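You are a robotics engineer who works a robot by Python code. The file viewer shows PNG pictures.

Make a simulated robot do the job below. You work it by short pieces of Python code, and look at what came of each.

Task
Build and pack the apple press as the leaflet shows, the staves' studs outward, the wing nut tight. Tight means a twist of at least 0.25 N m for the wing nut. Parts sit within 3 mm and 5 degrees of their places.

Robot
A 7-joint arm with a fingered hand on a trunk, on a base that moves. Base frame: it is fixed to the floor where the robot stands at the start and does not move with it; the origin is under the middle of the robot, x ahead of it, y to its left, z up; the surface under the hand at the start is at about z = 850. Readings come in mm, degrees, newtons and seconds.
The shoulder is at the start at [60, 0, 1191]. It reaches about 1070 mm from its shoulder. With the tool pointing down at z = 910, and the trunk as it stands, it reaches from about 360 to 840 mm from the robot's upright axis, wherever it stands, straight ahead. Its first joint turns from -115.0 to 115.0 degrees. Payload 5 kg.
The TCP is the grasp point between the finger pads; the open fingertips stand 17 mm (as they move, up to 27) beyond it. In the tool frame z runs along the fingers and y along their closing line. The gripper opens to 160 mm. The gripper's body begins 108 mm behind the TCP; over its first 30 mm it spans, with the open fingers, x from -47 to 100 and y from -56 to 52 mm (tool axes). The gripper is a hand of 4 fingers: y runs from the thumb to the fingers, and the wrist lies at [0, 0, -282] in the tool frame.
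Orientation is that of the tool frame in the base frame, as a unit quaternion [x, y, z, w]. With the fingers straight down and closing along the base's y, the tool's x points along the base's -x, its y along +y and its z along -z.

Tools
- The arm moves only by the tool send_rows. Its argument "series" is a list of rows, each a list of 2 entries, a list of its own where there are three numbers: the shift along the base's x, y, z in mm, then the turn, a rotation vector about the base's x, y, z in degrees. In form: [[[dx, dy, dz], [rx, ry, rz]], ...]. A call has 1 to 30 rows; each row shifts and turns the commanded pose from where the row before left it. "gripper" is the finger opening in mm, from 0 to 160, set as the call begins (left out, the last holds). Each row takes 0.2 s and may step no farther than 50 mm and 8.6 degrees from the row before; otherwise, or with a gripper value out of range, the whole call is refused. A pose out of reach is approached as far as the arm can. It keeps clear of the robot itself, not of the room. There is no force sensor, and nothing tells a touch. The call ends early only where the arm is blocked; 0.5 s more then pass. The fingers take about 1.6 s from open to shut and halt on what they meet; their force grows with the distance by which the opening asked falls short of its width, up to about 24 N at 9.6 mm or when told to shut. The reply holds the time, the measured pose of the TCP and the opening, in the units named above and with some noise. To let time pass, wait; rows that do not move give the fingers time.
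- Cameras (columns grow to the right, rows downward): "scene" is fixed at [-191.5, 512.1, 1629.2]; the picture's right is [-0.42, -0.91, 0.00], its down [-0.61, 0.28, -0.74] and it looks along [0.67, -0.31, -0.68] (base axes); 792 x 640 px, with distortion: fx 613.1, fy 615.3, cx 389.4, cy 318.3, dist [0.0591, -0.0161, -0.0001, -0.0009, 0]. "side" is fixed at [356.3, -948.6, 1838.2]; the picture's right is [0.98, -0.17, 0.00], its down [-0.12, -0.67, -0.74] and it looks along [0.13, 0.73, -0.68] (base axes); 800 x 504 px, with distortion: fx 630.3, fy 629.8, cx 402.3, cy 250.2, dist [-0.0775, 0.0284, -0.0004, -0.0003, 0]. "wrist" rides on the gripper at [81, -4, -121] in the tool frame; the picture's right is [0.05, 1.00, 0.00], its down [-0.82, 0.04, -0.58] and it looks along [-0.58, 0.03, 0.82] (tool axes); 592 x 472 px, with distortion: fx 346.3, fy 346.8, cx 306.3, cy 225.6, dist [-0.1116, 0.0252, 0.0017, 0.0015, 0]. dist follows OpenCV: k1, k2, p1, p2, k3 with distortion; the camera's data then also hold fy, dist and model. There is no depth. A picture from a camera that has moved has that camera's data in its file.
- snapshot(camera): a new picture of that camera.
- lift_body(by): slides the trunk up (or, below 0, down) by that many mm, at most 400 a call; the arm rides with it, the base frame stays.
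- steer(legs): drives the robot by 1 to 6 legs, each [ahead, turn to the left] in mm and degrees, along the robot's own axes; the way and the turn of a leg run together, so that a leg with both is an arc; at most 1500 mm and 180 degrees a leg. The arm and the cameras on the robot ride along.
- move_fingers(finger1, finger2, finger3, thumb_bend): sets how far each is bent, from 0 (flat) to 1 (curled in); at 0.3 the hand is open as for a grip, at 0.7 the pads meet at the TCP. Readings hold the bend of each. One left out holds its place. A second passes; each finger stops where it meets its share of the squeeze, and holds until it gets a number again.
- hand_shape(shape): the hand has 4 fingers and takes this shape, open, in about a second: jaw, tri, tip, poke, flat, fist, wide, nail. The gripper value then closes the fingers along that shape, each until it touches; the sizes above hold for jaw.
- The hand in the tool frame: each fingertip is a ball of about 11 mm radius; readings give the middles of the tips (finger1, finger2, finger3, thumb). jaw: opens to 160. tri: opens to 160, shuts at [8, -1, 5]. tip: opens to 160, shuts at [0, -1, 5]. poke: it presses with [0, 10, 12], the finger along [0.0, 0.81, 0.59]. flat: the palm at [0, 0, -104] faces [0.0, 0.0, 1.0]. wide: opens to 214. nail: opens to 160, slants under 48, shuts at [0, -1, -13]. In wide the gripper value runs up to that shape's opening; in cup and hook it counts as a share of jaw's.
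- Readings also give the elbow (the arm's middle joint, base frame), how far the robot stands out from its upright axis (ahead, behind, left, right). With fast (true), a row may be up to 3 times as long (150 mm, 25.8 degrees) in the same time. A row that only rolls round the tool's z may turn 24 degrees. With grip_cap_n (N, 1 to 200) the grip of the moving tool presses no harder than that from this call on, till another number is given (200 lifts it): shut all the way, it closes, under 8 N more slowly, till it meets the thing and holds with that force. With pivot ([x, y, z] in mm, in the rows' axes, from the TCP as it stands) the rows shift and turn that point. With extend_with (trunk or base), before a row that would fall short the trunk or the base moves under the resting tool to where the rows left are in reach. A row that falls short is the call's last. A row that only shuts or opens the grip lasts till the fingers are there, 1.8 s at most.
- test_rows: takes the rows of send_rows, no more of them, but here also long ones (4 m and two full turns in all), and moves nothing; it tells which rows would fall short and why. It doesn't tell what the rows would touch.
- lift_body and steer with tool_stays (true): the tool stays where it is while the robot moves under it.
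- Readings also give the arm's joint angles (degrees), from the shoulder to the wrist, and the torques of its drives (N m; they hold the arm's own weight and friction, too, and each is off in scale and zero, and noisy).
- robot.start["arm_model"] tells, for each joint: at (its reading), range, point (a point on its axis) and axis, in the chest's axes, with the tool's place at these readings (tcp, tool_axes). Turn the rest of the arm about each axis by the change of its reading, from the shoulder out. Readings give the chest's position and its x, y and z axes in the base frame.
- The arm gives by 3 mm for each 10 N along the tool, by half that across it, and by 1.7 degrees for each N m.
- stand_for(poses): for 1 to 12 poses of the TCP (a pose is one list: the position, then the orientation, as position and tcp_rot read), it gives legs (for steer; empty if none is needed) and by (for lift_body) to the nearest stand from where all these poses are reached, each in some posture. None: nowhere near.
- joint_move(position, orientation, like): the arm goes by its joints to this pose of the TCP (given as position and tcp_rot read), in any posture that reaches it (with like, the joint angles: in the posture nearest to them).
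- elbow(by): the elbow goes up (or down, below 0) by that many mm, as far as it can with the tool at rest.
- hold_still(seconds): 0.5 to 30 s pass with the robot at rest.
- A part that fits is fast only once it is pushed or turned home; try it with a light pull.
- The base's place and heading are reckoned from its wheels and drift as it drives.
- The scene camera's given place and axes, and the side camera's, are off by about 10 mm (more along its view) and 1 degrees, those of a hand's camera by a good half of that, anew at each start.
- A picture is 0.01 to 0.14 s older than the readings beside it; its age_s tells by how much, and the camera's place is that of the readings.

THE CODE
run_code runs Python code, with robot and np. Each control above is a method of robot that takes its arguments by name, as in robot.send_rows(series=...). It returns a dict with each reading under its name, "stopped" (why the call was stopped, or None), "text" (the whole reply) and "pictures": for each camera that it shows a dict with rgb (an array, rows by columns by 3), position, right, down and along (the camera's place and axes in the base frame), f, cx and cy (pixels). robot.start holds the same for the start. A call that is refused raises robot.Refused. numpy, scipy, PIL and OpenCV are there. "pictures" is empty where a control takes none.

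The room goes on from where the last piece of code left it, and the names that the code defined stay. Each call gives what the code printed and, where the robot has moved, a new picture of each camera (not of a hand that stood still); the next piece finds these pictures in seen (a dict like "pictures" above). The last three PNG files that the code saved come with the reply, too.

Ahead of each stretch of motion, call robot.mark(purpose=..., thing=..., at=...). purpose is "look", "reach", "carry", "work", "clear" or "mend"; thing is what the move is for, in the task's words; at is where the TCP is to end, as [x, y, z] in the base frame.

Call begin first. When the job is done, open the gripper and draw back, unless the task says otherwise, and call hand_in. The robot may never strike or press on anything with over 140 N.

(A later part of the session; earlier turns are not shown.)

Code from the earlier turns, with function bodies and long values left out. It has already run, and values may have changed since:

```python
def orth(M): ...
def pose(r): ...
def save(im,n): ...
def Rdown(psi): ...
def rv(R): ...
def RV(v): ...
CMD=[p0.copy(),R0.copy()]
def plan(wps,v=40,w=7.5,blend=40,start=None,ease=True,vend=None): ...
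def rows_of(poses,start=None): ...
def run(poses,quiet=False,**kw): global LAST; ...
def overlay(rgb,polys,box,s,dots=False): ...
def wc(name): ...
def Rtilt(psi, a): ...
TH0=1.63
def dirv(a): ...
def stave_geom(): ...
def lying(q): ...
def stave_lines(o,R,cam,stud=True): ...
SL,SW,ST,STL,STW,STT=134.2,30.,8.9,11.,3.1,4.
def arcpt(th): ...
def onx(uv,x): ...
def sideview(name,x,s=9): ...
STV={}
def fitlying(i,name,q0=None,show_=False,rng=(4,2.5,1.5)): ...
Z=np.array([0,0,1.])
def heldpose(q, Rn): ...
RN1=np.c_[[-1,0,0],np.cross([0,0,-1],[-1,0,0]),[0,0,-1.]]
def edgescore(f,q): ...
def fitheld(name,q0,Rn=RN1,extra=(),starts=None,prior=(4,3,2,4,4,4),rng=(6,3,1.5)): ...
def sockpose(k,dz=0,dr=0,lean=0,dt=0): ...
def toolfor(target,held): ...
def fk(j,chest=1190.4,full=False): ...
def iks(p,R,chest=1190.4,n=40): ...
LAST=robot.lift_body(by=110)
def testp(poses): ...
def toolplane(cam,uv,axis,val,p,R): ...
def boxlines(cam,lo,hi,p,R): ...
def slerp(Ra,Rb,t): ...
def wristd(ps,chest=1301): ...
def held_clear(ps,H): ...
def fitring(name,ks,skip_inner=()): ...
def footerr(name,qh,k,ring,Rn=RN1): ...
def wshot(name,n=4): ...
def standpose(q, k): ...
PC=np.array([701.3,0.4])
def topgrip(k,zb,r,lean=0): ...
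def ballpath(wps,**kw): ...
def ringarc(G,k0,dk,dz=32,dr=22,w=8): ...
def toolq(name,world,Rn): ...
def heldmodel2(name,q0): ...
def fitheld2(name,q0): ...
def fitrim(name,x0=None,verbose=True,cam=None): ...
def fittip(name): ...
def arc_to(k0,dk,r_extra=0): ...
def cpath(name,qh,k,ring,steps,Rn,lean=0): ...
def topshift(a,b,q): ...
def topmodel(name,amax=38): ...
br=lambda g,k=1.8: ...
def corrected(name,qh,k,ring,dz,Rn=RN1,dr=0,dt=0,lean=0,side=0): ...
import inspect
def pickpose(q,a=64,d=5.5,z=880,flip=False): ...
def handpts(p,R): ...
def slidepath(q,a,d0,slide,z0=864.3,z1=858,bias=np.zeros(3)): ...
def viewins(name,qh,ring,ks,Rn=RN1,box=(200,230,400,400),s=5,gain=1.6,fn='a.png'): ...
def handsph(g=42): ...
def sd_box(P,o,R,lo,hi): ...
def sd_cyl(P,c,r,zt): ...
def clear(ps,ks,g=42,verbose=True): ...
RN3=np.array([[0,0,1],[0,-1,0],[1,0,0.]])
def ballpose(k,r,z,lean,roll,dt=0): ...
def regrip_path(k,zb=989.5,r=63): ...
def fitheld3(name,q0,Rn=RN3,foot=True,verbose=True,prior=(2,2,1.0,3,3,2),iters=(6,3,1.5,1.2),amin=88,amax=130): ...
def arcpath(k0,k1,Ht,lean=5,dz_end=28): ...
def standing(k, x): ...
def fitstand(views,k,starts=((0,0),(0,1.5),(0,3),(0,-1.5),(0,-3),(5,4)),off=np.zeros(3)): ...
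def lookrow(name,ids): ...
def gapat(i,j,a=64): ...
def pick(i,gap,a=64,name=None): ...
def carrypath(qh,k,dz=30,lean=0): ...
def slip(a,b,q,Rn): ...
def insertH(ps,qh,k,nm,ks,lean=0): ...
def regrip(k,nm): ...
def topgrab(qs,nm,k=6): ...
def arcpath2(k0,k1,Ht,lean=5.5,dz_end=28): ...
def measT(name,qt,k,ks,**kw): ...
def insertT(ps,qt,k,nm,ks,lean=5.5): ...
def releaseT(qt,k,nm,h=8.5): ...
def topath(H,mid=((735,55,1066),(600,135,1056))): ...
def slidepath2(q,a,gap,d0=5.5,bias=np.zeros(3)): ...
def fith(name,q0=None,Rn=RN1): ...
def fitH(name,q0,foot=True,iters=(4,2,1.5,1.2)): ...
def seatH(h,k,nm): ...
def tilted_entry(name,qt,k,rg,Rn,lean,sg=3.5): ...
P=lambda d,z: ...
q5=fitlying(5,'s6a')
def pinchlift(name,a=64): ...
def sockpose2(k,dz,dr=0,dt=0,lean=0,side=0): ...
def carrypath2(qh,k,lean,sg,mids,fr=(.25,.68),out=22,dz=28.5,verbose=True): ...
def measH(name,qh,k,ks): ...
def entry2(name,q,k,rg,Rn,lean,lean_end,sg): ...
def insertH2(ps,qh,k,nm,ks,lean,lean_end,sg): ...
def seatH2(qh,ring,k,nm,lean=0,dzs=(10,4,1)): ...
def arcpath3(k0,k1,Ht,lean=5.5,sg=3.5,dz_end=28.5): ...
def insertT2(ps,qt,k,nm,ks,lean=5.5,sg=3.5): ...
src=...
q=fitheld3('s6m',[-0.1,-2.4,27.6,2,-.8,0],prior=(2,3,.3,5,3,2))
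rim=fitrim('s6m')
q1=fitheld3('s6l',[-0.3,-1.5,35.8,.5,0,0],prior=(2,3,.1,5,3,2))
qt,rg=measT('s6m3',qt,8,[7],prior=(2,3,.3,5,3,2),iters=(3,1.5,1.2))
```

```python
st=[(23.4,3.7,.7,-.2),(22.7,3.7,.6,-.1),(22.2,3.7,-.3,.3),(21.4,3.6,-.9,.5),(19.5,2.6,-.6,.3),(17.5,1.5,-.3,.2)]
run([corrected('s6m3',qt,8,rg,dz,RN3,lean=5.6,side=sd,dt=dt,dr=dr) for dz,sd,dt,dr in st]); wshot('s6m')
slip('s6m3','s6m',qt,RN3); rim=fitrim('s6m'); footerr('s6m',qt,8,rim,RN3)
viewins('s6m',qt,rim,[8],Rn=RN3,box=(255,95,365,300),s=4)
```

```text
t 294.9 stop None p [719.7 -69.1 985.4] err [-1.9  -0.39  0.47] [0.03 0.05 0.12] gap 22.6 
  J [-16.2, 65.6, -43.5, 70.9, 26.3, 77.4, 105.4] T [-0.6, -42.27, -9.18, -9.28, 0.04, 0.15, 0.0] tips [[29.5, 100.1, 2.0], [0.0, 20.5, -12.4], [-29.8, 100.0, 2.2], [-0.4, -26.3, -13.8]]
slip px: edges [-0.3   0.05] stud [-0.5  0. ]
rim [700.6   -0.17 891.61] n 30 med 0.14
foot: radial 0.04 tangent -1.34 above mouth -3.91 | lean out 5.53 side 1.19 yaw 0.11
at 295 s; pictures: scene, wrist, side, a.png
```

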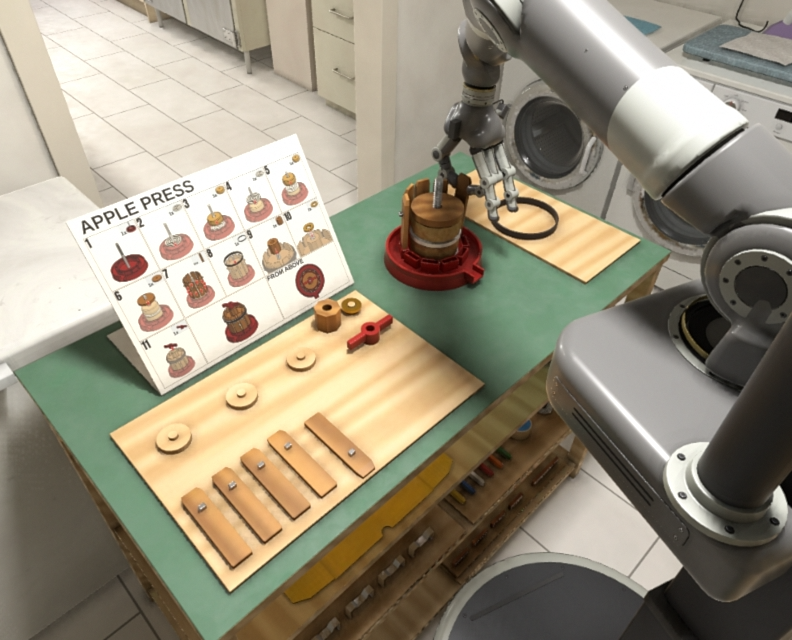

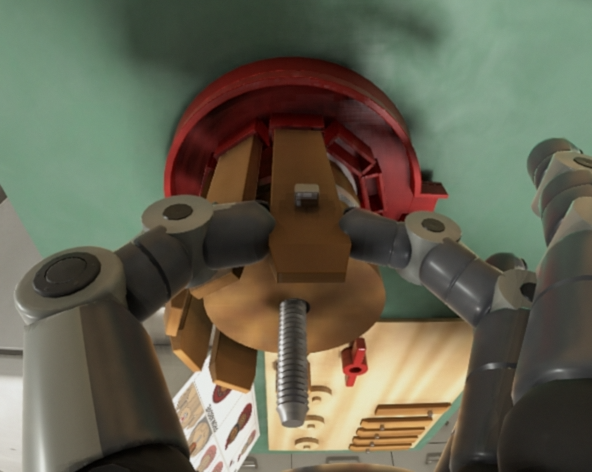

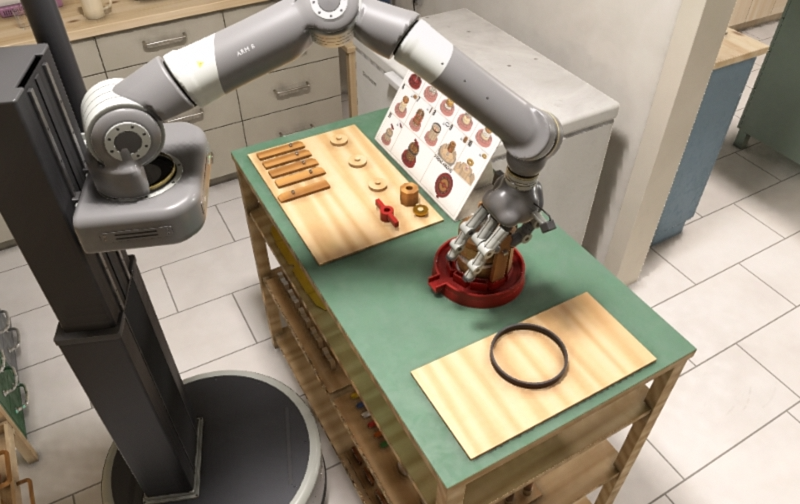

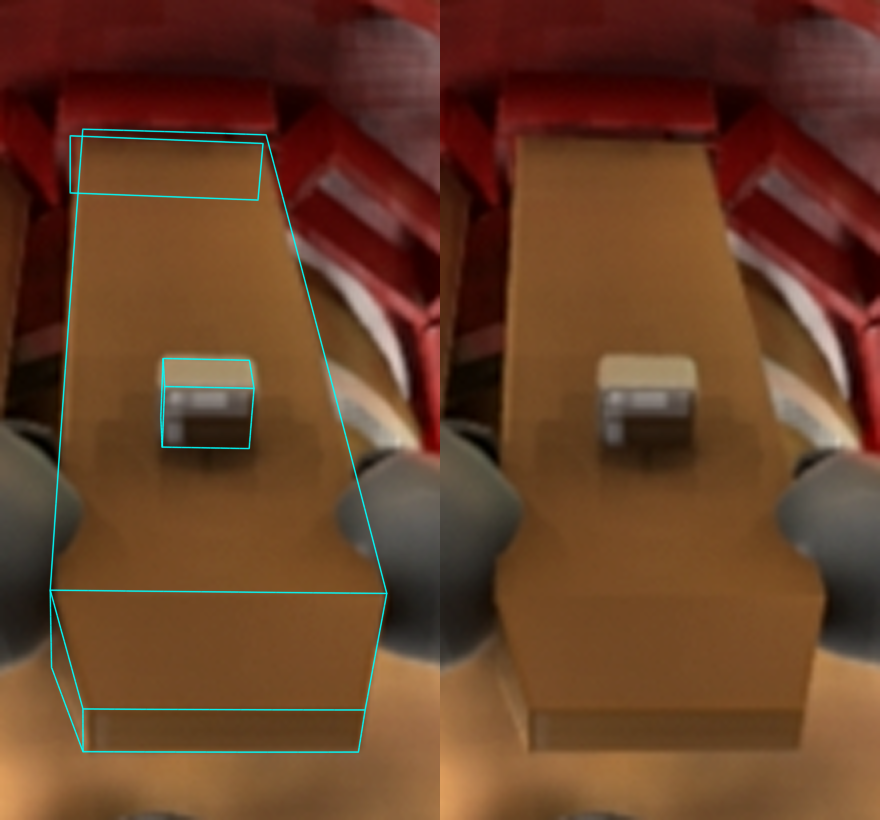

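```python
robot.mark(purpose='carry',thing='stave',at=(CMD[0]-Z*6).tolist())
print(releaseT(qt,8,'s6',h=6))
```

```text
t 295.6 stop None p [719.  -69.5 979.4] err [-2.29 -1.23  0.45] [ 0.06 -0.11 -0.04] gap 22.6 
  J [-16.1, 66.0, -43.3, 71.0, 26.8, 76.8, 105.5] T [-0.13, -42.51, -9.39, -8.81, 0.12, 0.11, -0.09] tips [[29.5, 100.1, 2.0], [0.0, 20.5, -12.4], [-29.8, 100.0, 2.2], [-0.4, -26.3, -13.8]]
slip px: edges [-0.1  -0.05] stud [-0.25  0.25]
rim [700.85   0.06 891.7 ] n 29 med 0.11
foot: radial 0.08 tangent -1.49 above mouth -9.81 | lean out 5.51 side 1.27 yaw -0.09
t 297.2 stop None p [719.  -69.3 979.4] err [-2.29 -1.03  0.45] [ 0.06 -0.11 -0.04] gap 40.8 
  J [-16.1, 66.0, -43.3, 71.0, 26.9, 76.8, 105.5] T [-0.61, -41.86, -9.3, -8.85, -0.09, 0.21, -0.16] tips [[30.2, 124.6, -14.9], [0.2, 31.0, -11.6], [-30.8, 120.9, -11.5], [-0.3, -34.2, -13.9]]
rim [700.82  -0.14 891.78] n 30 med 0.12
socket 8 dz,lean,dr,dt,side [ 0.24  0.44 -0.64  0.23  0.05] score 784
socket 9 dz,lean,dr,dt,side [ 0.71 -1.67  0.4   0.31  0.41] score 893
True
at 297 s; pictures: scene, wrist, side, a.png
```

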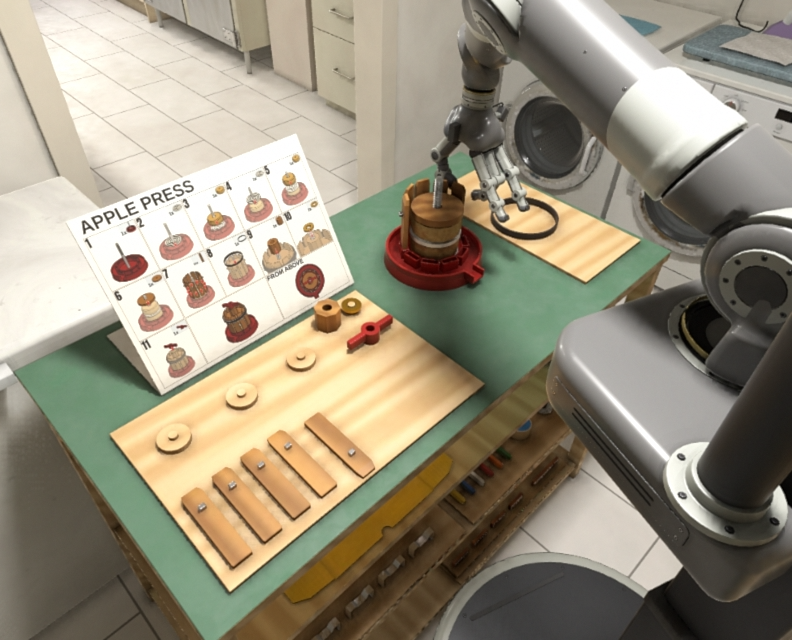

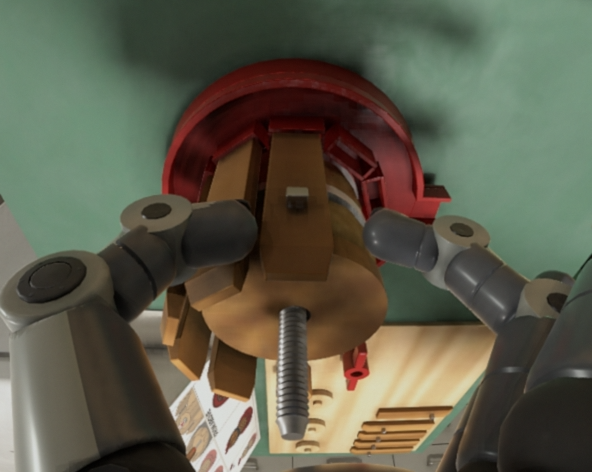

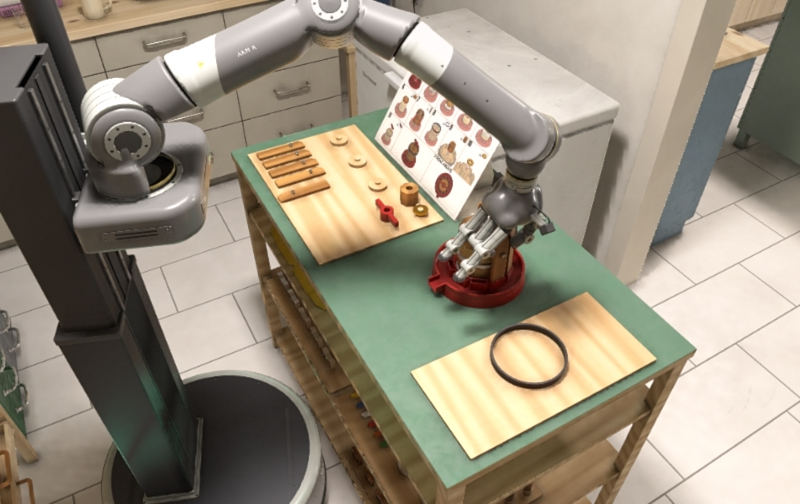

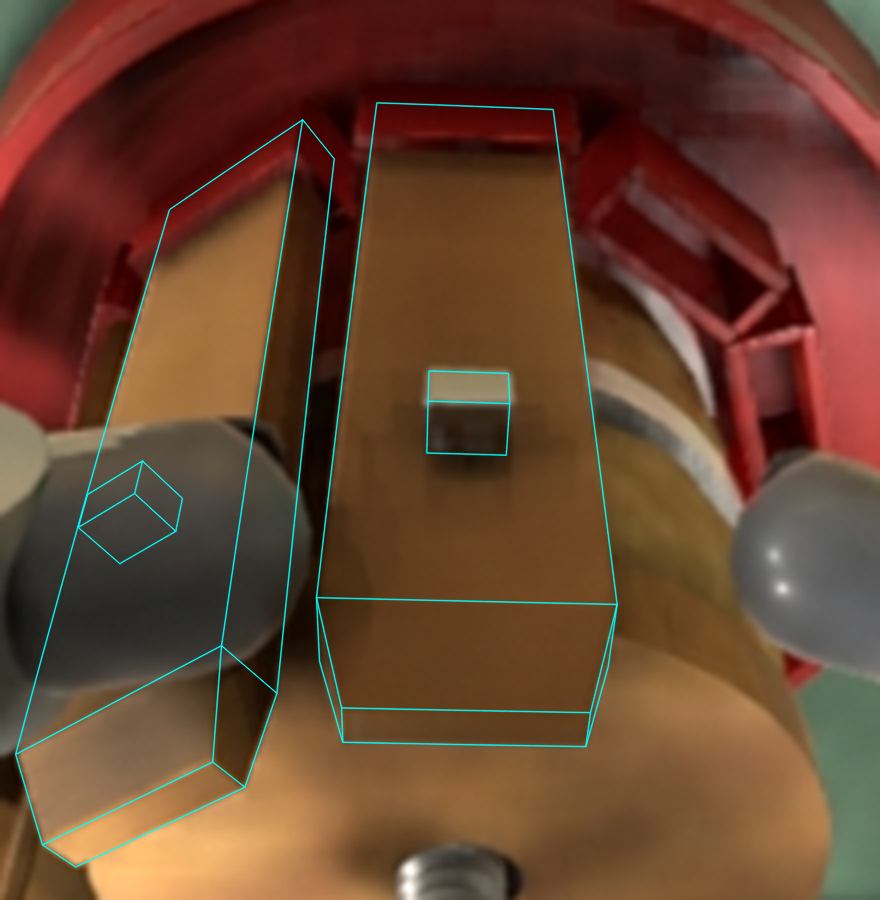

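```python
FILLED=[8,9,0,1,2]
STV[5]=q5.copy(); STV[5][3]=0; STV[4]=fitlying(4,'s6b'); print(STV[5],STV[4])
p0,R0=CMD
Hp=pickpose(STV[5],a=62,d=-3,z=885); print(Hp[0], gapat(5,4))
def yawpath(dpsi):
    f=lambda s:Rdown(-160.4+dpsi*s)
    wps=[(p0-R0[:,2]*48,R0),(np.array([660,-70,1040.]),f(.08)),(np.array([560,20,1040.]),f(.3)),(np.array([470,140,1000.]),f(.6)),(Hp[0]+[20,-30,55],f(.92)),Hp]
    return plan(wps,v=46,w=8.3,blend=25)
Hh=heldpose([0,-1,1,0,0,0],RN1)
for dp in (-90.4,269.6):
    ps=yawpath(dp); print('dpsi',dp,len(ps)); testp(ps)
print(robot.test_rows(series=rows_of(yawpath(-90.4)))['text'])
```

```text
stave 4 [393.41 436.98  19.15  -0.  ] stud 0.91 score 1294
[270.76 329.31 199.19   0.  ] [393.41 436.98  19.15  -0.  ]
[330.3  346.86 885.  ] 31.421089219824914
dpsi -90.4 17
would fall short: row 14, 15, 16, 17 (row 14: the arm would meet the robot's body; short by 43.0 mm and 6.0 degrees; another posture of the arm reaches the last pose; with extend_with the robot looks for a place from which the rows are in reach)
dpsi 269.6 36
every row is in reach
would fall short: row 14, 15, 16, 17 (row 14: the arm would meet the robot's body; short by 43.0 mm and 6.0 degrees; another posture of the arm reaches the last pose; with extend_with the robot looks for a place from which the rows are in reach)
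fingertips at the last pose, as now bent (base frame): [[259.0, 454.0, 900.0], [318.0, 376.0, 898.0], [317.0, 470.0, 897.0], [339.0, 314.0, 900.0]]
at 297 s; pictures: scene, wrist, side
```

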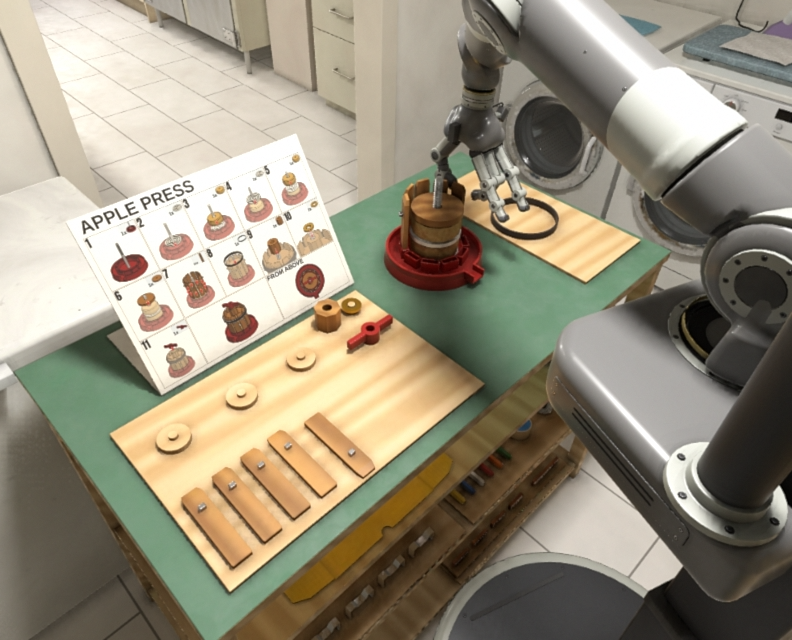

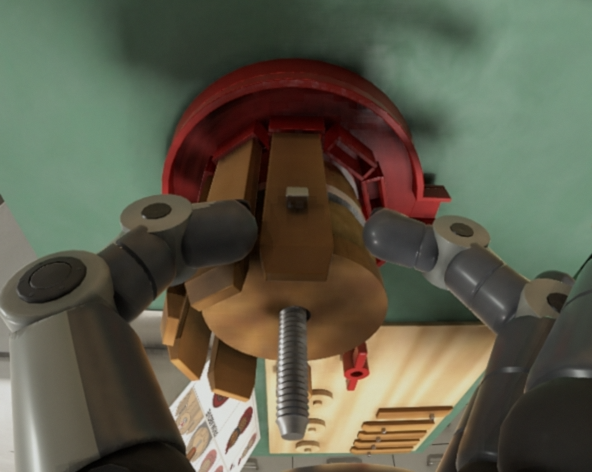

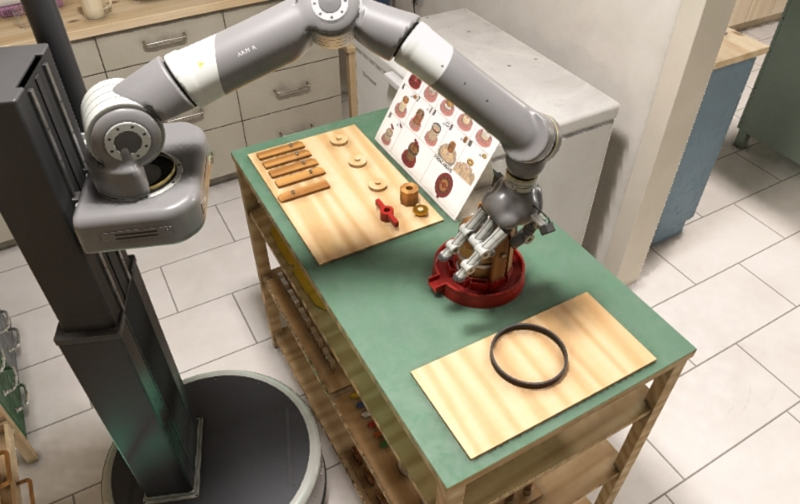

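```python
def pick5(d,z,tilt,a=64,bias=np.zeros(3)):
    p,R=pickpose(STV[5],a,d,z); return p+bias,R@RV([-tilt,0,0])
Hp=pick5(-5,884,3.5); f=lambda s:Rdown(-160.4+269.6*s)
wps=[(p0-R0[:,2]*48,R0),(np.array([650,-75,1040.]),f(.08)),(np.array([540,5,1030.]),f(.3)),(np.array([450,140,995.]),f(.6)),(Hp[0]+[20,-35,52],f(.93)),Hp]
ps=plan(wps,v=44,w=14,blend=25); print(len(ps)); testp(ps); clear(ps,FILLED)
LF=np.array([[690,184,852],[535,573,852],[687,624,1114],[825,231,1116.]])
def leafdist(ps,g=42):
    S=handsph(g); e1=LF[1]-LF[0]; e2=LF[3]-LF[0]; l1,l2=np.linalg.norm(e1),np.linalg.norm(e2); R_=orth(np.c_[e1/l1,e2/l2,np.cross(e1,e2)/l1/l2])
    return [int((sd_box(p+S[:,:3]@R.T,LF[0],R_,[0,0,-2],[l1,l2,2])-S[:,3]).min()) for p,R in ps]
print(leafdist(ps))
print(max(np.linalg.norm(rv(b[1]@a[1].T)) for a,b in zip(ps,ps[1:])))
```

```text
23
every row is in reach
[('st9', -1.2, 12), ('st8', 20.0, 12), ('st8', 30.4, 12), ('spindle', 15.3, 15), ('spindle', 35.4, 15), ('stack', 69.1, 12), ('stack', 91.1, 12), ('stack', 89.6, 56), ('stack', 67.5, 56), ('stack', 53.5, 56), ('stack', 49.0, 44), ('stack', 65.0, 44), ('stack', 78.3, 24), ('stack', 109.7, 24), ('table', 115.5, 36), ('table', 106.4, 36), ('table', 97.4, 36), ('table', 88.3, 36), ('table', 79.3, 36), ('table', 70.1, 36), ('table', 49.9, 36), ('table', 30.0, 36), ('table', 20.1, 36)]
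[247, 251, 245, 238, 227, 228, 236, 251, 238, 233, 216, 187, 164, 159, 159, 158, 158, 164, 176, 193, 210, 222, 228]
13.643479875765596
at 297 s; pictures: scene, wrist, side
```

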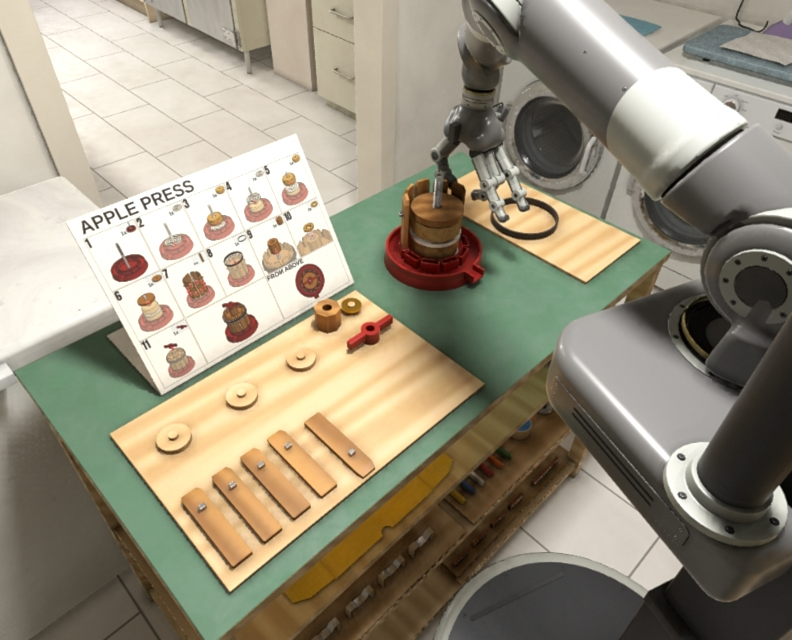

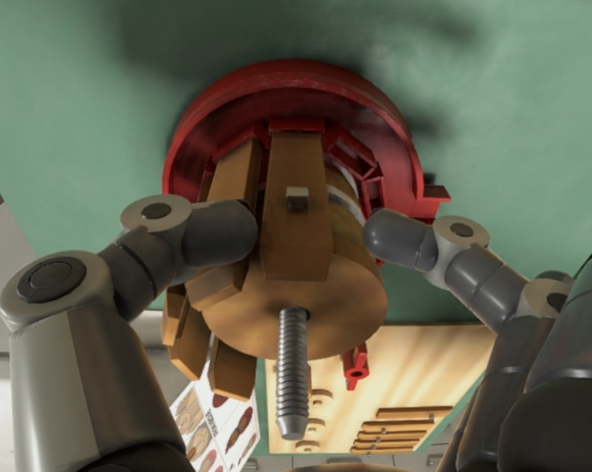

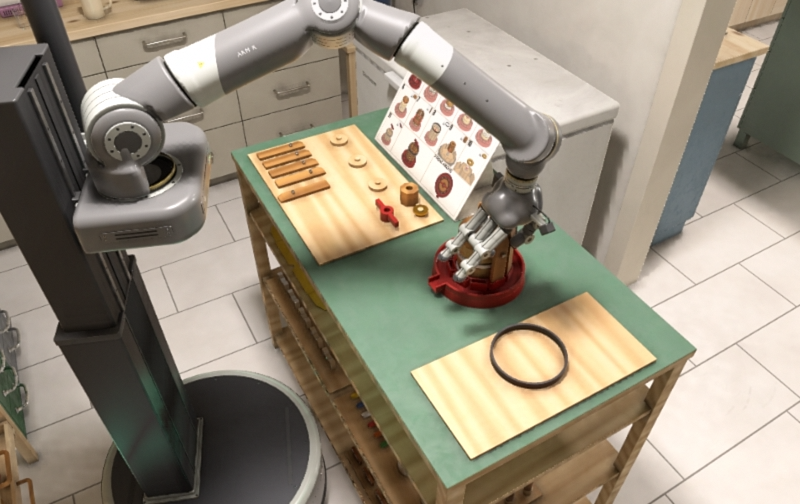

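```python
n8=dirv(TH0+288)
wps=[(p0-R0[:,2]*50+n8*8,R0),(np.array([650,-88,1048.]),f(.08)),(np.array([535,0,1032.]),f(.3)),(np.array([450,140,995.]),f(.6)),(Hp[0]+[20,-35,52],f(.93)),Hp]
ps=plan(wps,v=44,w=14,blend=22); clear(ps[:7],FILLED)
robot.mark(purpose='reach',thing='stave',at=Hp[0].tolist())
run(ps,fast=True); wshot('s5h'); lookrow('s5h',[5,4]); print(gapat(5,4),toolq('s5h',lying(STV[5]),RN1))
```

```text
[('st9', 1.2, 12), ('st8', 24.2, 12), ('st8', 34.6, 12), ('spindle', 29.9, 15), ('spindle', 35.9, 15), ('spindle', 71.5, 15), ('stack', 92.3, 12)]
t 302.4 stop None p [331.6 344.4 884.1] err [-1.25 -1.23  0.1 ] [-0.01 -0.01  0.05] gap 40.8 
  J [-38.8, 46.9, 12.1, 121.5, -32.0, 13.8, -37.9] T [-0.34, -32.25, 0.97, -4.31, -0.01, -0.38, -0.05] tips [[31.1, 125.2, -14.2], [0.2, 31.0, -11.6], [-29.3, 122.4, -13.3], [-0.3, -34.2, -13.9]]
stave 5 [272.25 329.68 199.65  -0.01] stud 0.85 score 1029
stave 4 [393.71 437.42  19.24   0.69] stud 0.78 score 871
31.231435720058094 [-3.53  3.82 23.05  3.59  0.05 -0.38]
at 302 s; pictures: scene, wrist, side, a.png
```

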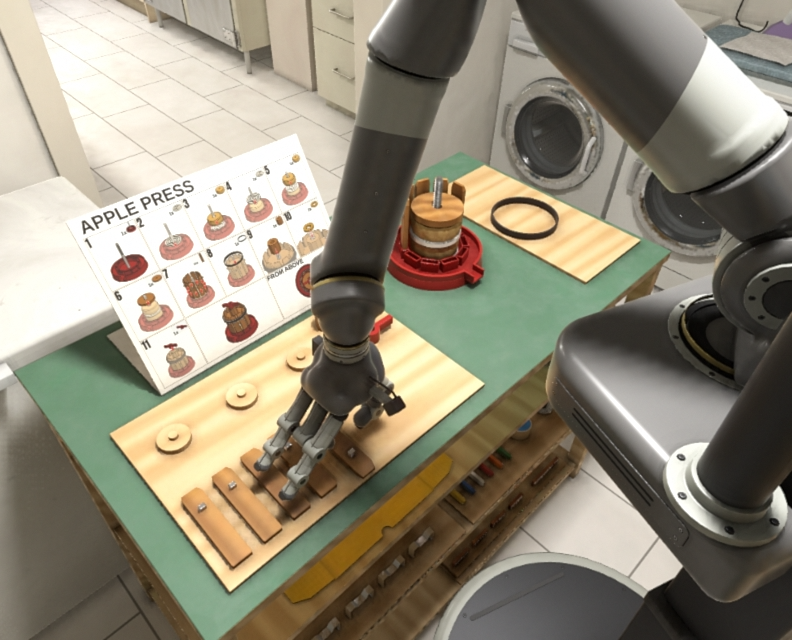

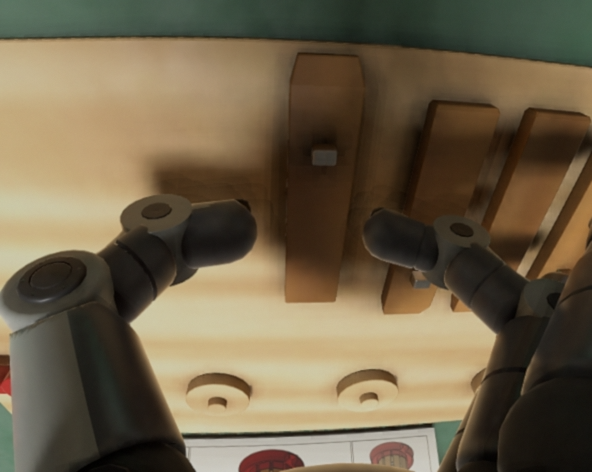

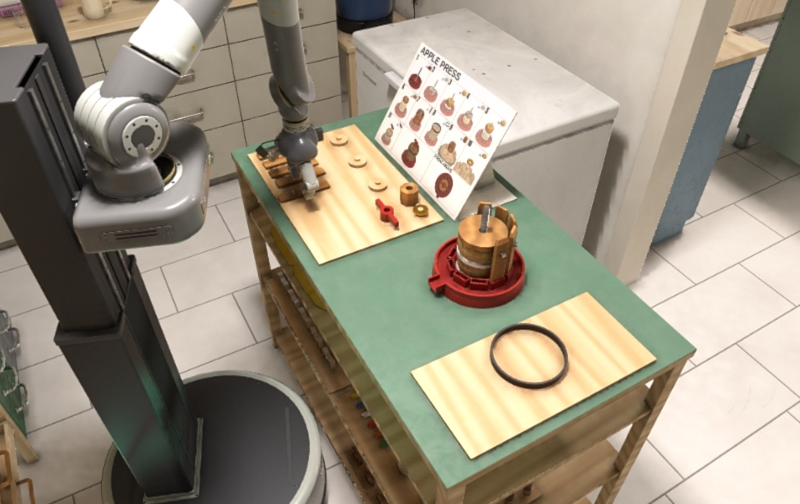

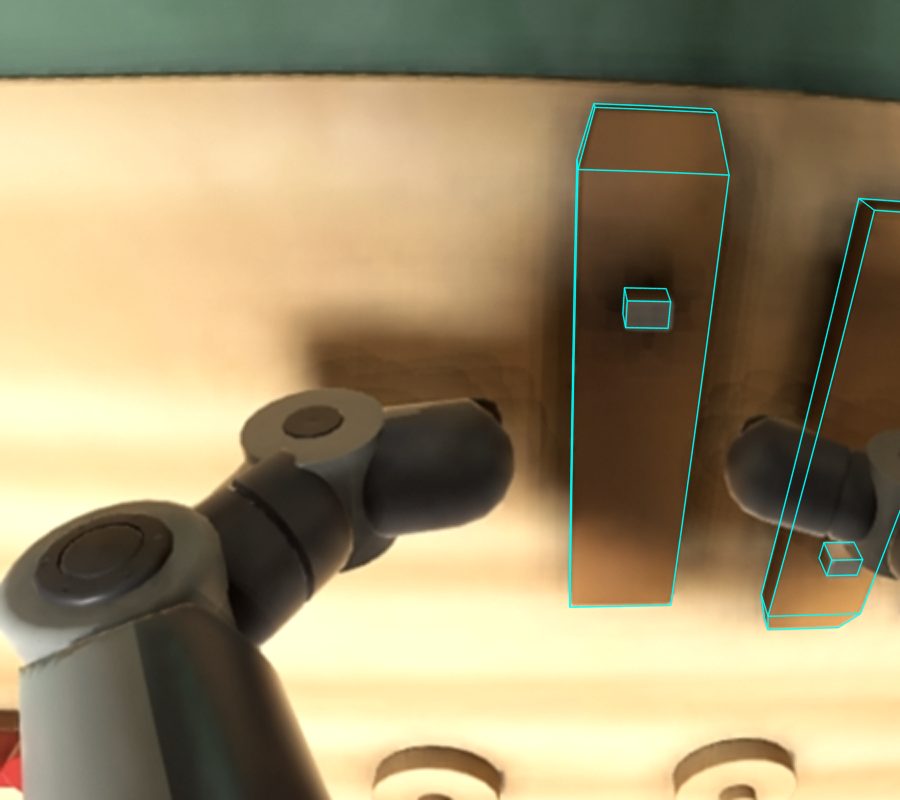

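```python
err=pose(LAST)[0]-CMD[0]; b=-err*[0.6,0.6,0]
ps=[pick5(d,z,t,a=65,bias=b) for d,z,t in ((-4,873,3.5),(-4,865,3.5),(-4.5,861.8,3.5),(-10,861.6,3.5),(-22,861.6,3.5),(-38,861.6,3.5),(-55,861.6,3.5),(-72,861.6,3.5),(-86,861.3,3),(-95,860,1.5),(-99,858.2,0))]
robot.mark(purpose='reach',thing='stave',at=ps[-1][0].tolist())
run(ps); wshot('s5a')
q5=fitlying(5,'s5a',q0=STV[5]+np.r_[dirv(109.6)[:2]*-91,0,0]); q4=fitlying(4,'s5a')
c=wc('s5a'); save(overlay(br('s5a',1.3),stave_lines(*lying(q5),c)+stave_lines(*lying(q4),c),(100,0,592,400),2),'a.png'); print(toolq('s5a',lying(q5),RN1))
```

```text
t 304.9 stop None p [366.7 258.3 858.4] err [-0.8  -0.74  0.2 ] [0.21 0.15 0.16] gap 41.3 
  J [-34.4, 48.7, 5.9, 124.9, -35.6, 9.0, -40.7] T [-0.24, -30.8, 0.79, -2.38, 0.05, 0.05, -0.02] tips [[31.1, 125.2, -14.2], [-0.1, 32.4, -11.8], [-29.3, 122.4, -13.3], [-0.3, -34.2, -13.9]]
stave 5 [304.5  242.28 201.2   -0.02] stud 0.86 score 926
stave 4 [392.56 439.52  26.28   0.69] stud 0.27 score 123
[-0.02  7.15 -2.01  0.3  -0.09 -1.4 ]
at 305 s; pictures: scene, wrist, side, a.png
```

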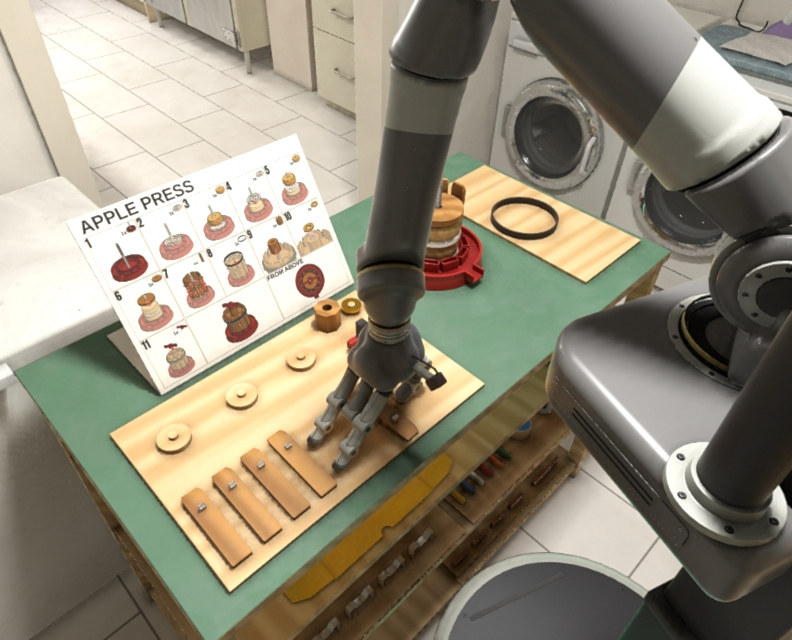

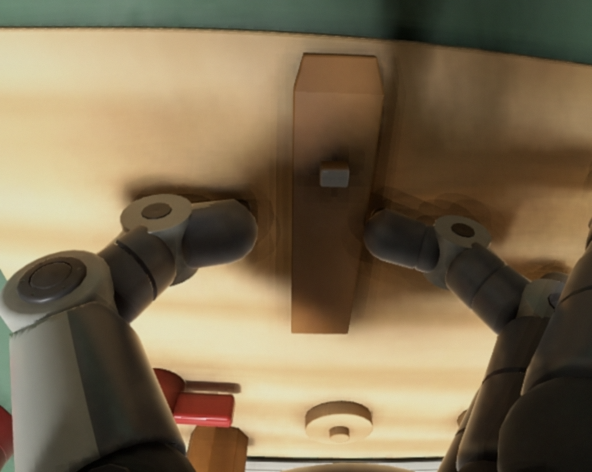

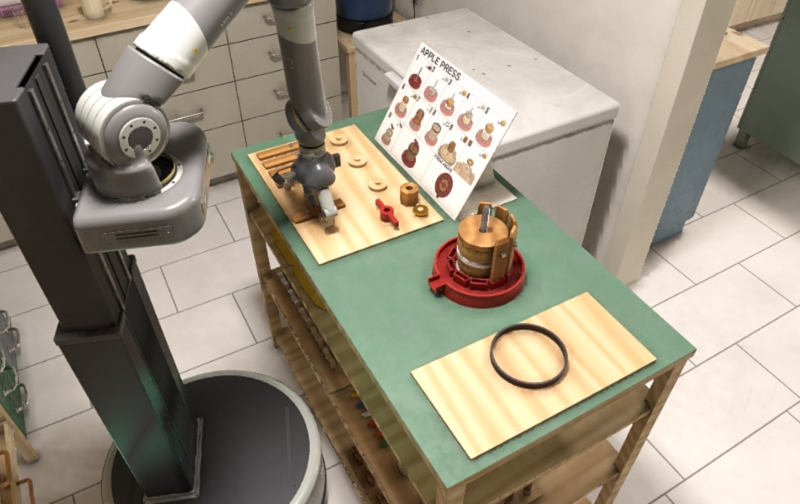

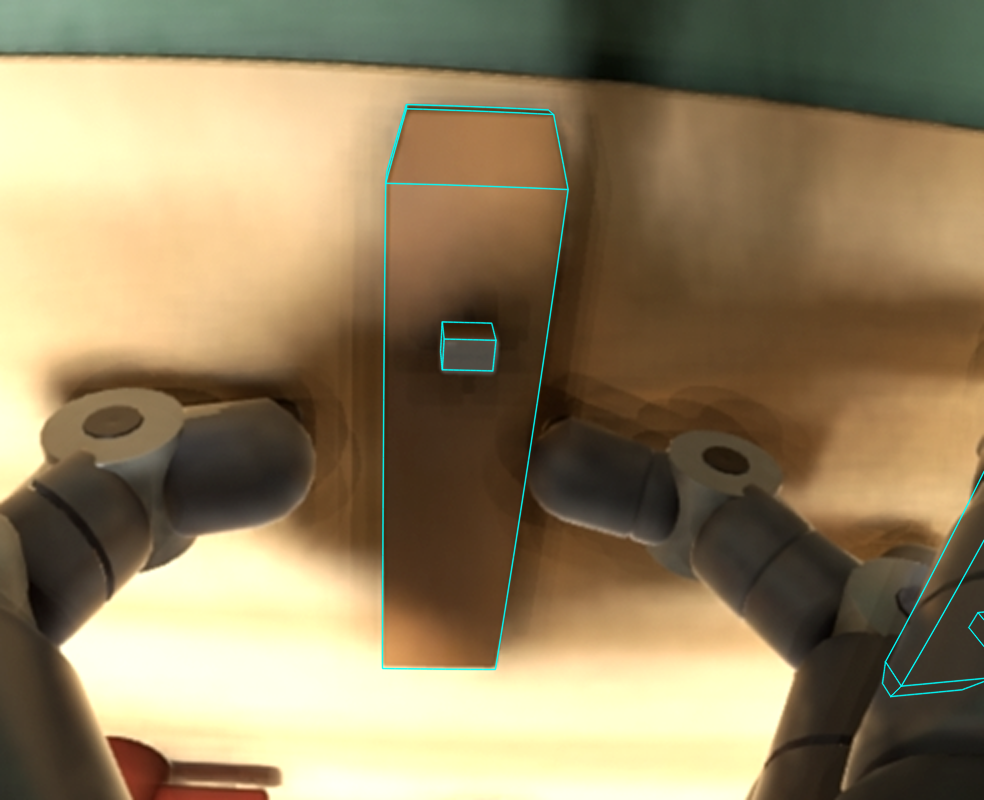

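```python
qh=pinchlift('s5b'); qh[3]=np.clip(qh[3],-1,1)
print(LAST['text'])
```

```text
t 306.4 stop None p [366.  259.5 860.6] err [-1.5   0.46  2.4 ] [0.23 0.04 0.16] gap 24.1 
  J [-34.4, 48.6, 6.0, 125.0, -35.5, 8.9, -40.7] T [-0.07, -30.08, -0.16, -2.9, -0.05, 0.19, -0.06] tips [[29.9, 117.3, -8.4], [-0.7, 19.1, -13.4], [-29.8, 115.2, -6.5], [0.2, -25.6, -15.2]]
t 307.8 stop None p [365.3 258.1 911.1] err [-2.2  -0.94 -0.1 ] [ 0.13 -0.09  0.16] gap 21.7 
  J [-29.7, 40.9, 11.1, 127.8, -35.7, 15.9, -44.6] T [-0.45, -28.43, 1.24, -4.78, 0.01, -0.14, -0.06] tips [[30.3, 101.1, 1.7], [0.2, 19.5, -11.8], [-29.9, 108.0, -1.3], [0.6, -25.2, -14.2]]
held s5b [-0.51 -1.56  1.42  0.86  0.23 -0.23] score 731
held s5b [-0.53 -1.56  1.45  1.03  0.22 -0.23] score 714
time: 307.8
position: [365.3, 258.1, 911.1]
tcp_rot: [-0.172, 0.985, 0.001, 0.001]
finger_gap: 21.7
shape: nail
bend: [0.22, 0.71, 0.15, 0.54]
fingertips: [[30.3, 101.1, 1.7], [0.2, 19.5, -11.8], [-29.9, 108.0, -1.3], [0.6, -25.2, -14.2]]
joint angles: [-29.7, 40.9, 11.1, 127.8, -35.7, 15.9, -44.6]
joint torques: [-0.45, -28.43, 1.24, -4.78, 0.01, -0.14, -0.06]
elbow: [301.6, 145.8, 1567.0]
joints allow a turn about the tool's z of: [320.0, -150.0]
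trunk travel left (down, up): [-910.0, 80.0]
robot x, y, heading: [1.0, 4.6, 0.2]
stands out: [430.0, 302.0, 387.0, 345.0]
chest position: [-1.0, -0.4, 1300.2]
chest axes: [[1.0, 0.0, 0.0002], [0.0, 1.0, 0.0002], [-0.0002, -0.0002, 1.0]]
at 308 s; pictures: scene, wrist, side, a.png
```

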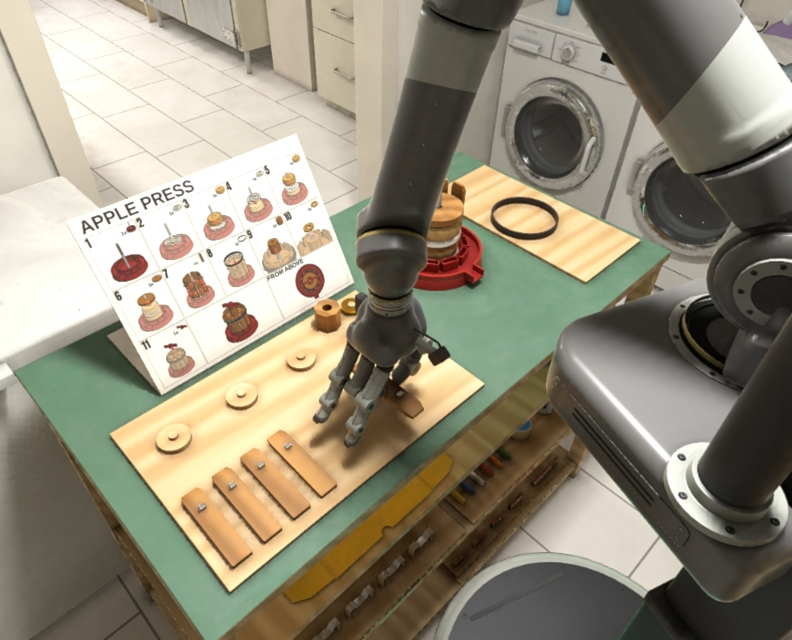

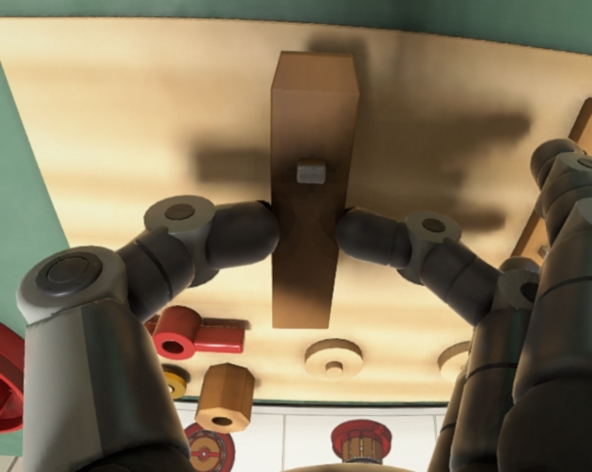

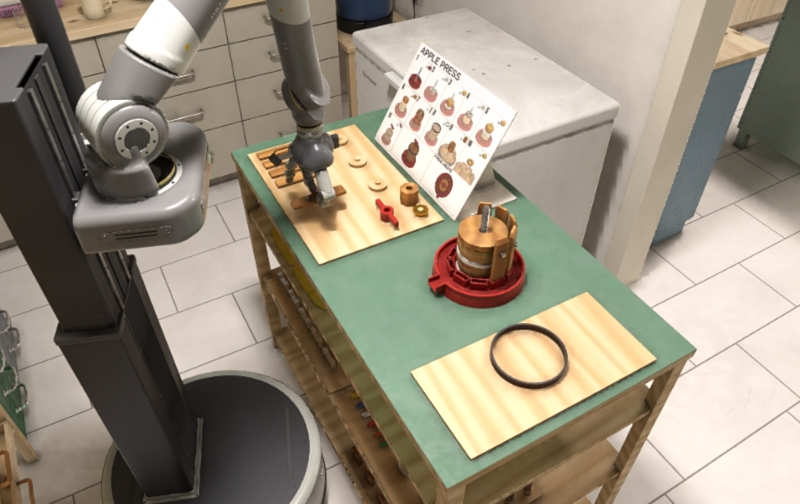

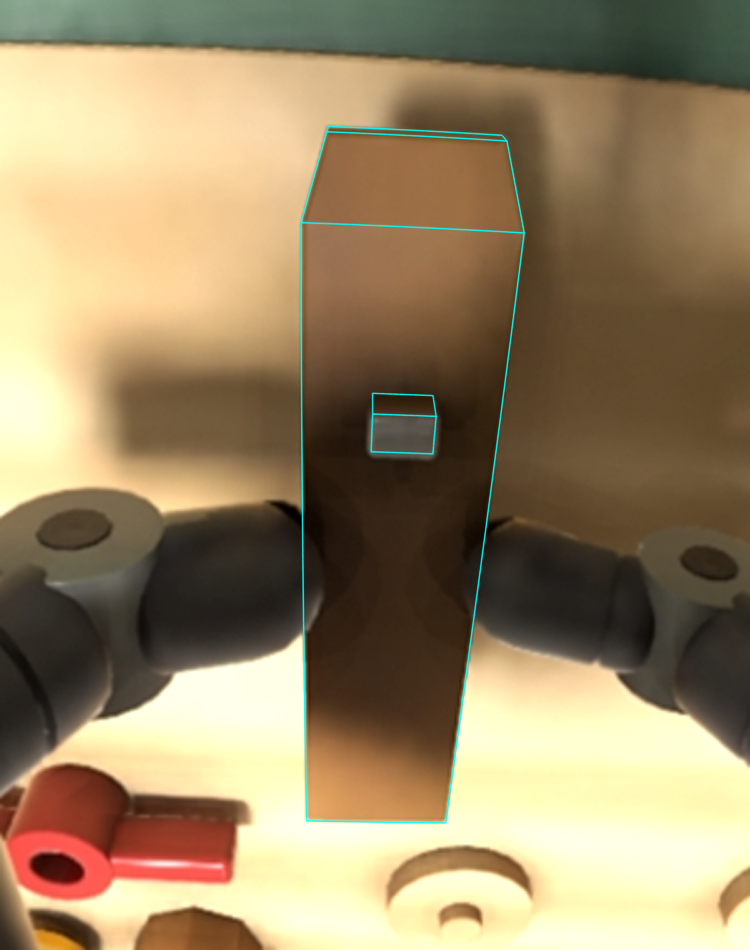

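```python
_hs=handsph
def handsph(g=42,sag=None):
    S=_hs(g); h=g/2
    N=[[x,y,1.0,1.6] for x in(-4,4) for y in (h+4.2,-h-6)]+[[x,y,-2.0,2.5] for x in(-4,4) for y in (h+7,-h-9)]
    return np.vstack([S,N])
def clear(ps,ks,g=42,verbose=True):
    S=handsph(g); out=[]
    for p,R in ps:
        P=p+S[:,:3]@R.T; D={'spindle':sd_cyl(P,PC,7,1042.7),'stack':sd_cyl(P,PC,54,980),'base':sd_cyl(P,PC,100,892),'table':P[:,2]-857,'block':sd_cyl(P,[593.9,274.2],25,898.4),'nut':np.minimum(sd_cyl(P,[528.75,217.6],53,882.4),sd_cyl(P,[612.6,220.3],20,875))}
        for k in ks: D['st%d'%k]=np.minimum(sd_box(P,*sockpose(k),[0,-15,0],[SL,15,ST]),sd_box(P,*sockpose(k),[35.4,-4.5,ST],[41.4,4.5,16]))
        n=min(D,key=lambda n:(D[n]-S[:,3]).min()); i=(D[n]-S[:,3]).argmin(); out.append((n,round(float((D[n]-S[:,3]).min()),1),int(i)))
    if verbose: print(out)
    return out
def heldclear2(ps,H,ks):
    Vx,F=stave_geom(); Q=np.vstack([Vx,[[a,w,n] for a in(30,60,90,115) for w in(-15,15) for n in(0,ST)]]); out=[]
    for p,R in ps:
        P=p+(H[0]+Q@H[1].T)@R.T; D={'spindle':sd_cyl(P,PC,7,1042.7),'stack':sd_cyl(P,PC,54,980),'base':sd_cyl(P,PC,100,892),'table':P[:,2]-873,'block':sd_cyl(P,[593.9,274.2],25,898.4),'nut':sd_cyl(P,[528.75,217.6],53,882.4)}
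        for k in ks: D['st%d'%k]=sd_box(P,*sockpose(k),[0,-15,0],[SL,15,ST])
        n=min(D,key=lambda n:D[n].min()); out.append((n,int(D[n].min())))
    print(out)
def carry3(qh,k,lean,sg,mids,out=22,dz=28.5):
    Hh=heldpose(qh,RN1); T1=toolfor(sockpose2(k,36,out,0,lean,sg),Hh); T2=toolfor(sockpose2(k,dz,-.3,np.sign(sg),lean,sg),Hh)
    ps=plan([(np.array(m[:3],float),Rtilt(m[3],-m[4])) for m in mids]+[T1,T2],v=42,w=7.8,blend=28)
    print(len(ps),min(wristd(ps))); testp(ps); heldclear2(ps,Hh,FILLED); clear(ps[-7:],FILLED,g=21); print('leaflet',min(leafdist(ps,21))); return ps
ps=carry3(qh,7,3,3,[(455,135,955,70,5),(560,-25,980,22,35),(650,-110,982,-10,76)])
Hh=heldpose(qh,RN1)
for g in (21,32): clear([toolfor(sockpose2(7,dz,0,0,l,sd),Hh) for dz,l,sd in((22,3,3),(15,2.7,1),(1,2.5,0))],FILLED,g=g)
```

```text
24 416
every row is in reach
[('table', 34), ('nut', 35), ('nut', 38), ('nut', 45), ('nut', 53), ('table', 68), ('table', 68), ('table', 66), ('table', 64), ('base', 57), ('base', 51), ('base', 49), ('base', 50), ('base', 47), ('base', 43), ('base', 40), ('base', 37), ('base', 35), ('base', 35), ('base', 32), ('base', 19), ('base', 14), ('base', 10), ('stack', 5)]
[('st8', -1.6, 56), ('st8', 23.1, 56), ('st8', 45.7, 56), ('st8', 47.2, 1), ('st8', 34.1, 69), ('st8', 20.0, 0), ('st8', 7.7, 0)]
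leaflet 130
[('st8', 8.4, 0), ('st8', 7.0, 0), ('st8', 6.3, 0)]
[('st8', 6.6, 0), ('st8', 5.2, 73), ('st8', 4.4, 73)]
at 308 s; pictures: scene, wrist, side
```

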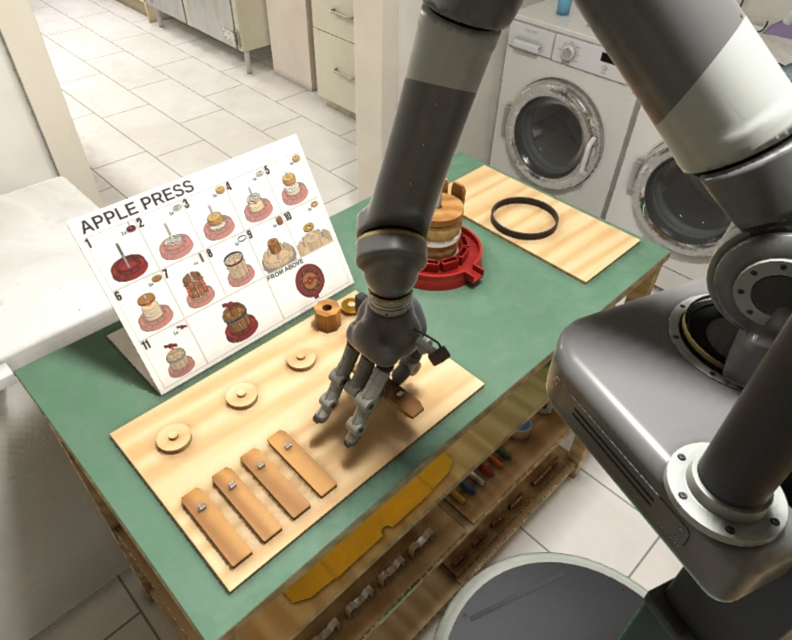

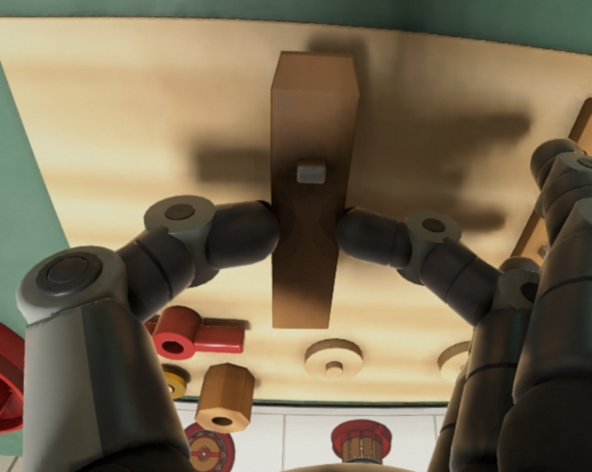

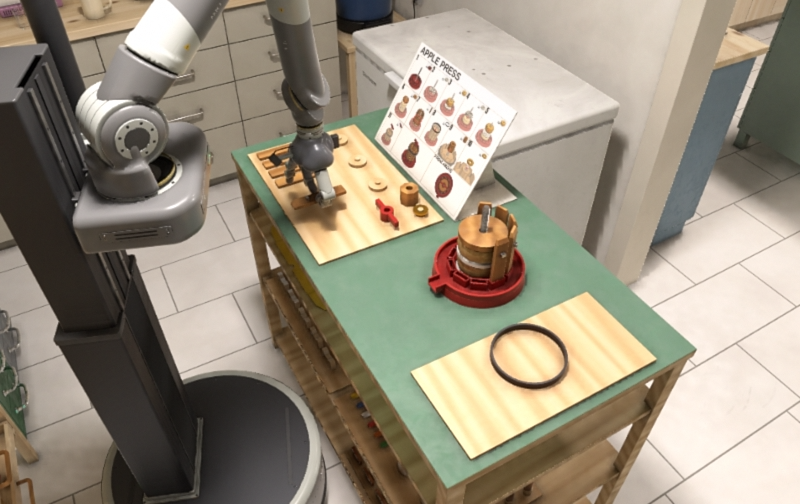

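```python
ps=carry3(qh,7,3,3,[(440,120,950,62,5),(515,-70,975,10,40),(620,-135,978,-14,80)],out=26)
cl=clear(ps,FILLED,g=21)
```

```text
25 411
every row is in reach
[('table', 33), ('nut', 37), ('nut', 36), ('nut', 39), ('nut', 46), ('table', 58), ('table', 62), ('table', 62), ('table', 60), ('table', 58), ('table', 56), ('table', 54), ('table', 53), ('table', 52), ('table', 51), ('table', 48), ('table', 44), ('table', 40), ('table', 37), ('table', 35), ('table', 34), ('table', 33), ('base', 13), ('base', 9), ('stack', 5)]
[('st8', 35.4, 56), ('st8', 44.4, 56), ('st8', 62.2, 56), ('base', 66.7, 36), ('st8', 44.3, 69), ('st8', 20.0, 0), ('st8', 7.7, 0)]
leaflet 158
[('table', 43.7, 36), ('table', 48.6, 36), ('table', 54.6, 36), ('table', 60.3, 36), ('nut', 45.4, 36), ('nut', 45.9, 36), ('nut', 51.1, 36), ('nut', 55.4, 36), ('nut', 64.6, 36), ('nut', 80.9, 56), ('stack', 68.9, 26), ('stack', 38.3, 24), ('stack', 16.1, 24), ('stack', 10.9, 24), ('stack', 21.0, 44), ('stack', 22.5, 44), ('stack', 26.8, 56), ('st8', 26.8, 44), ('st8', 35.4, 56), ('st8', 44.4, 56), ('st8', 62.2, 56), ('base', 66.7, 36), ('st8', 44.3, 69), ('st8', 20.0, 0), ('st8', 7.7, 0)]
at 308 s; pictures: scene, wrist, side
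```

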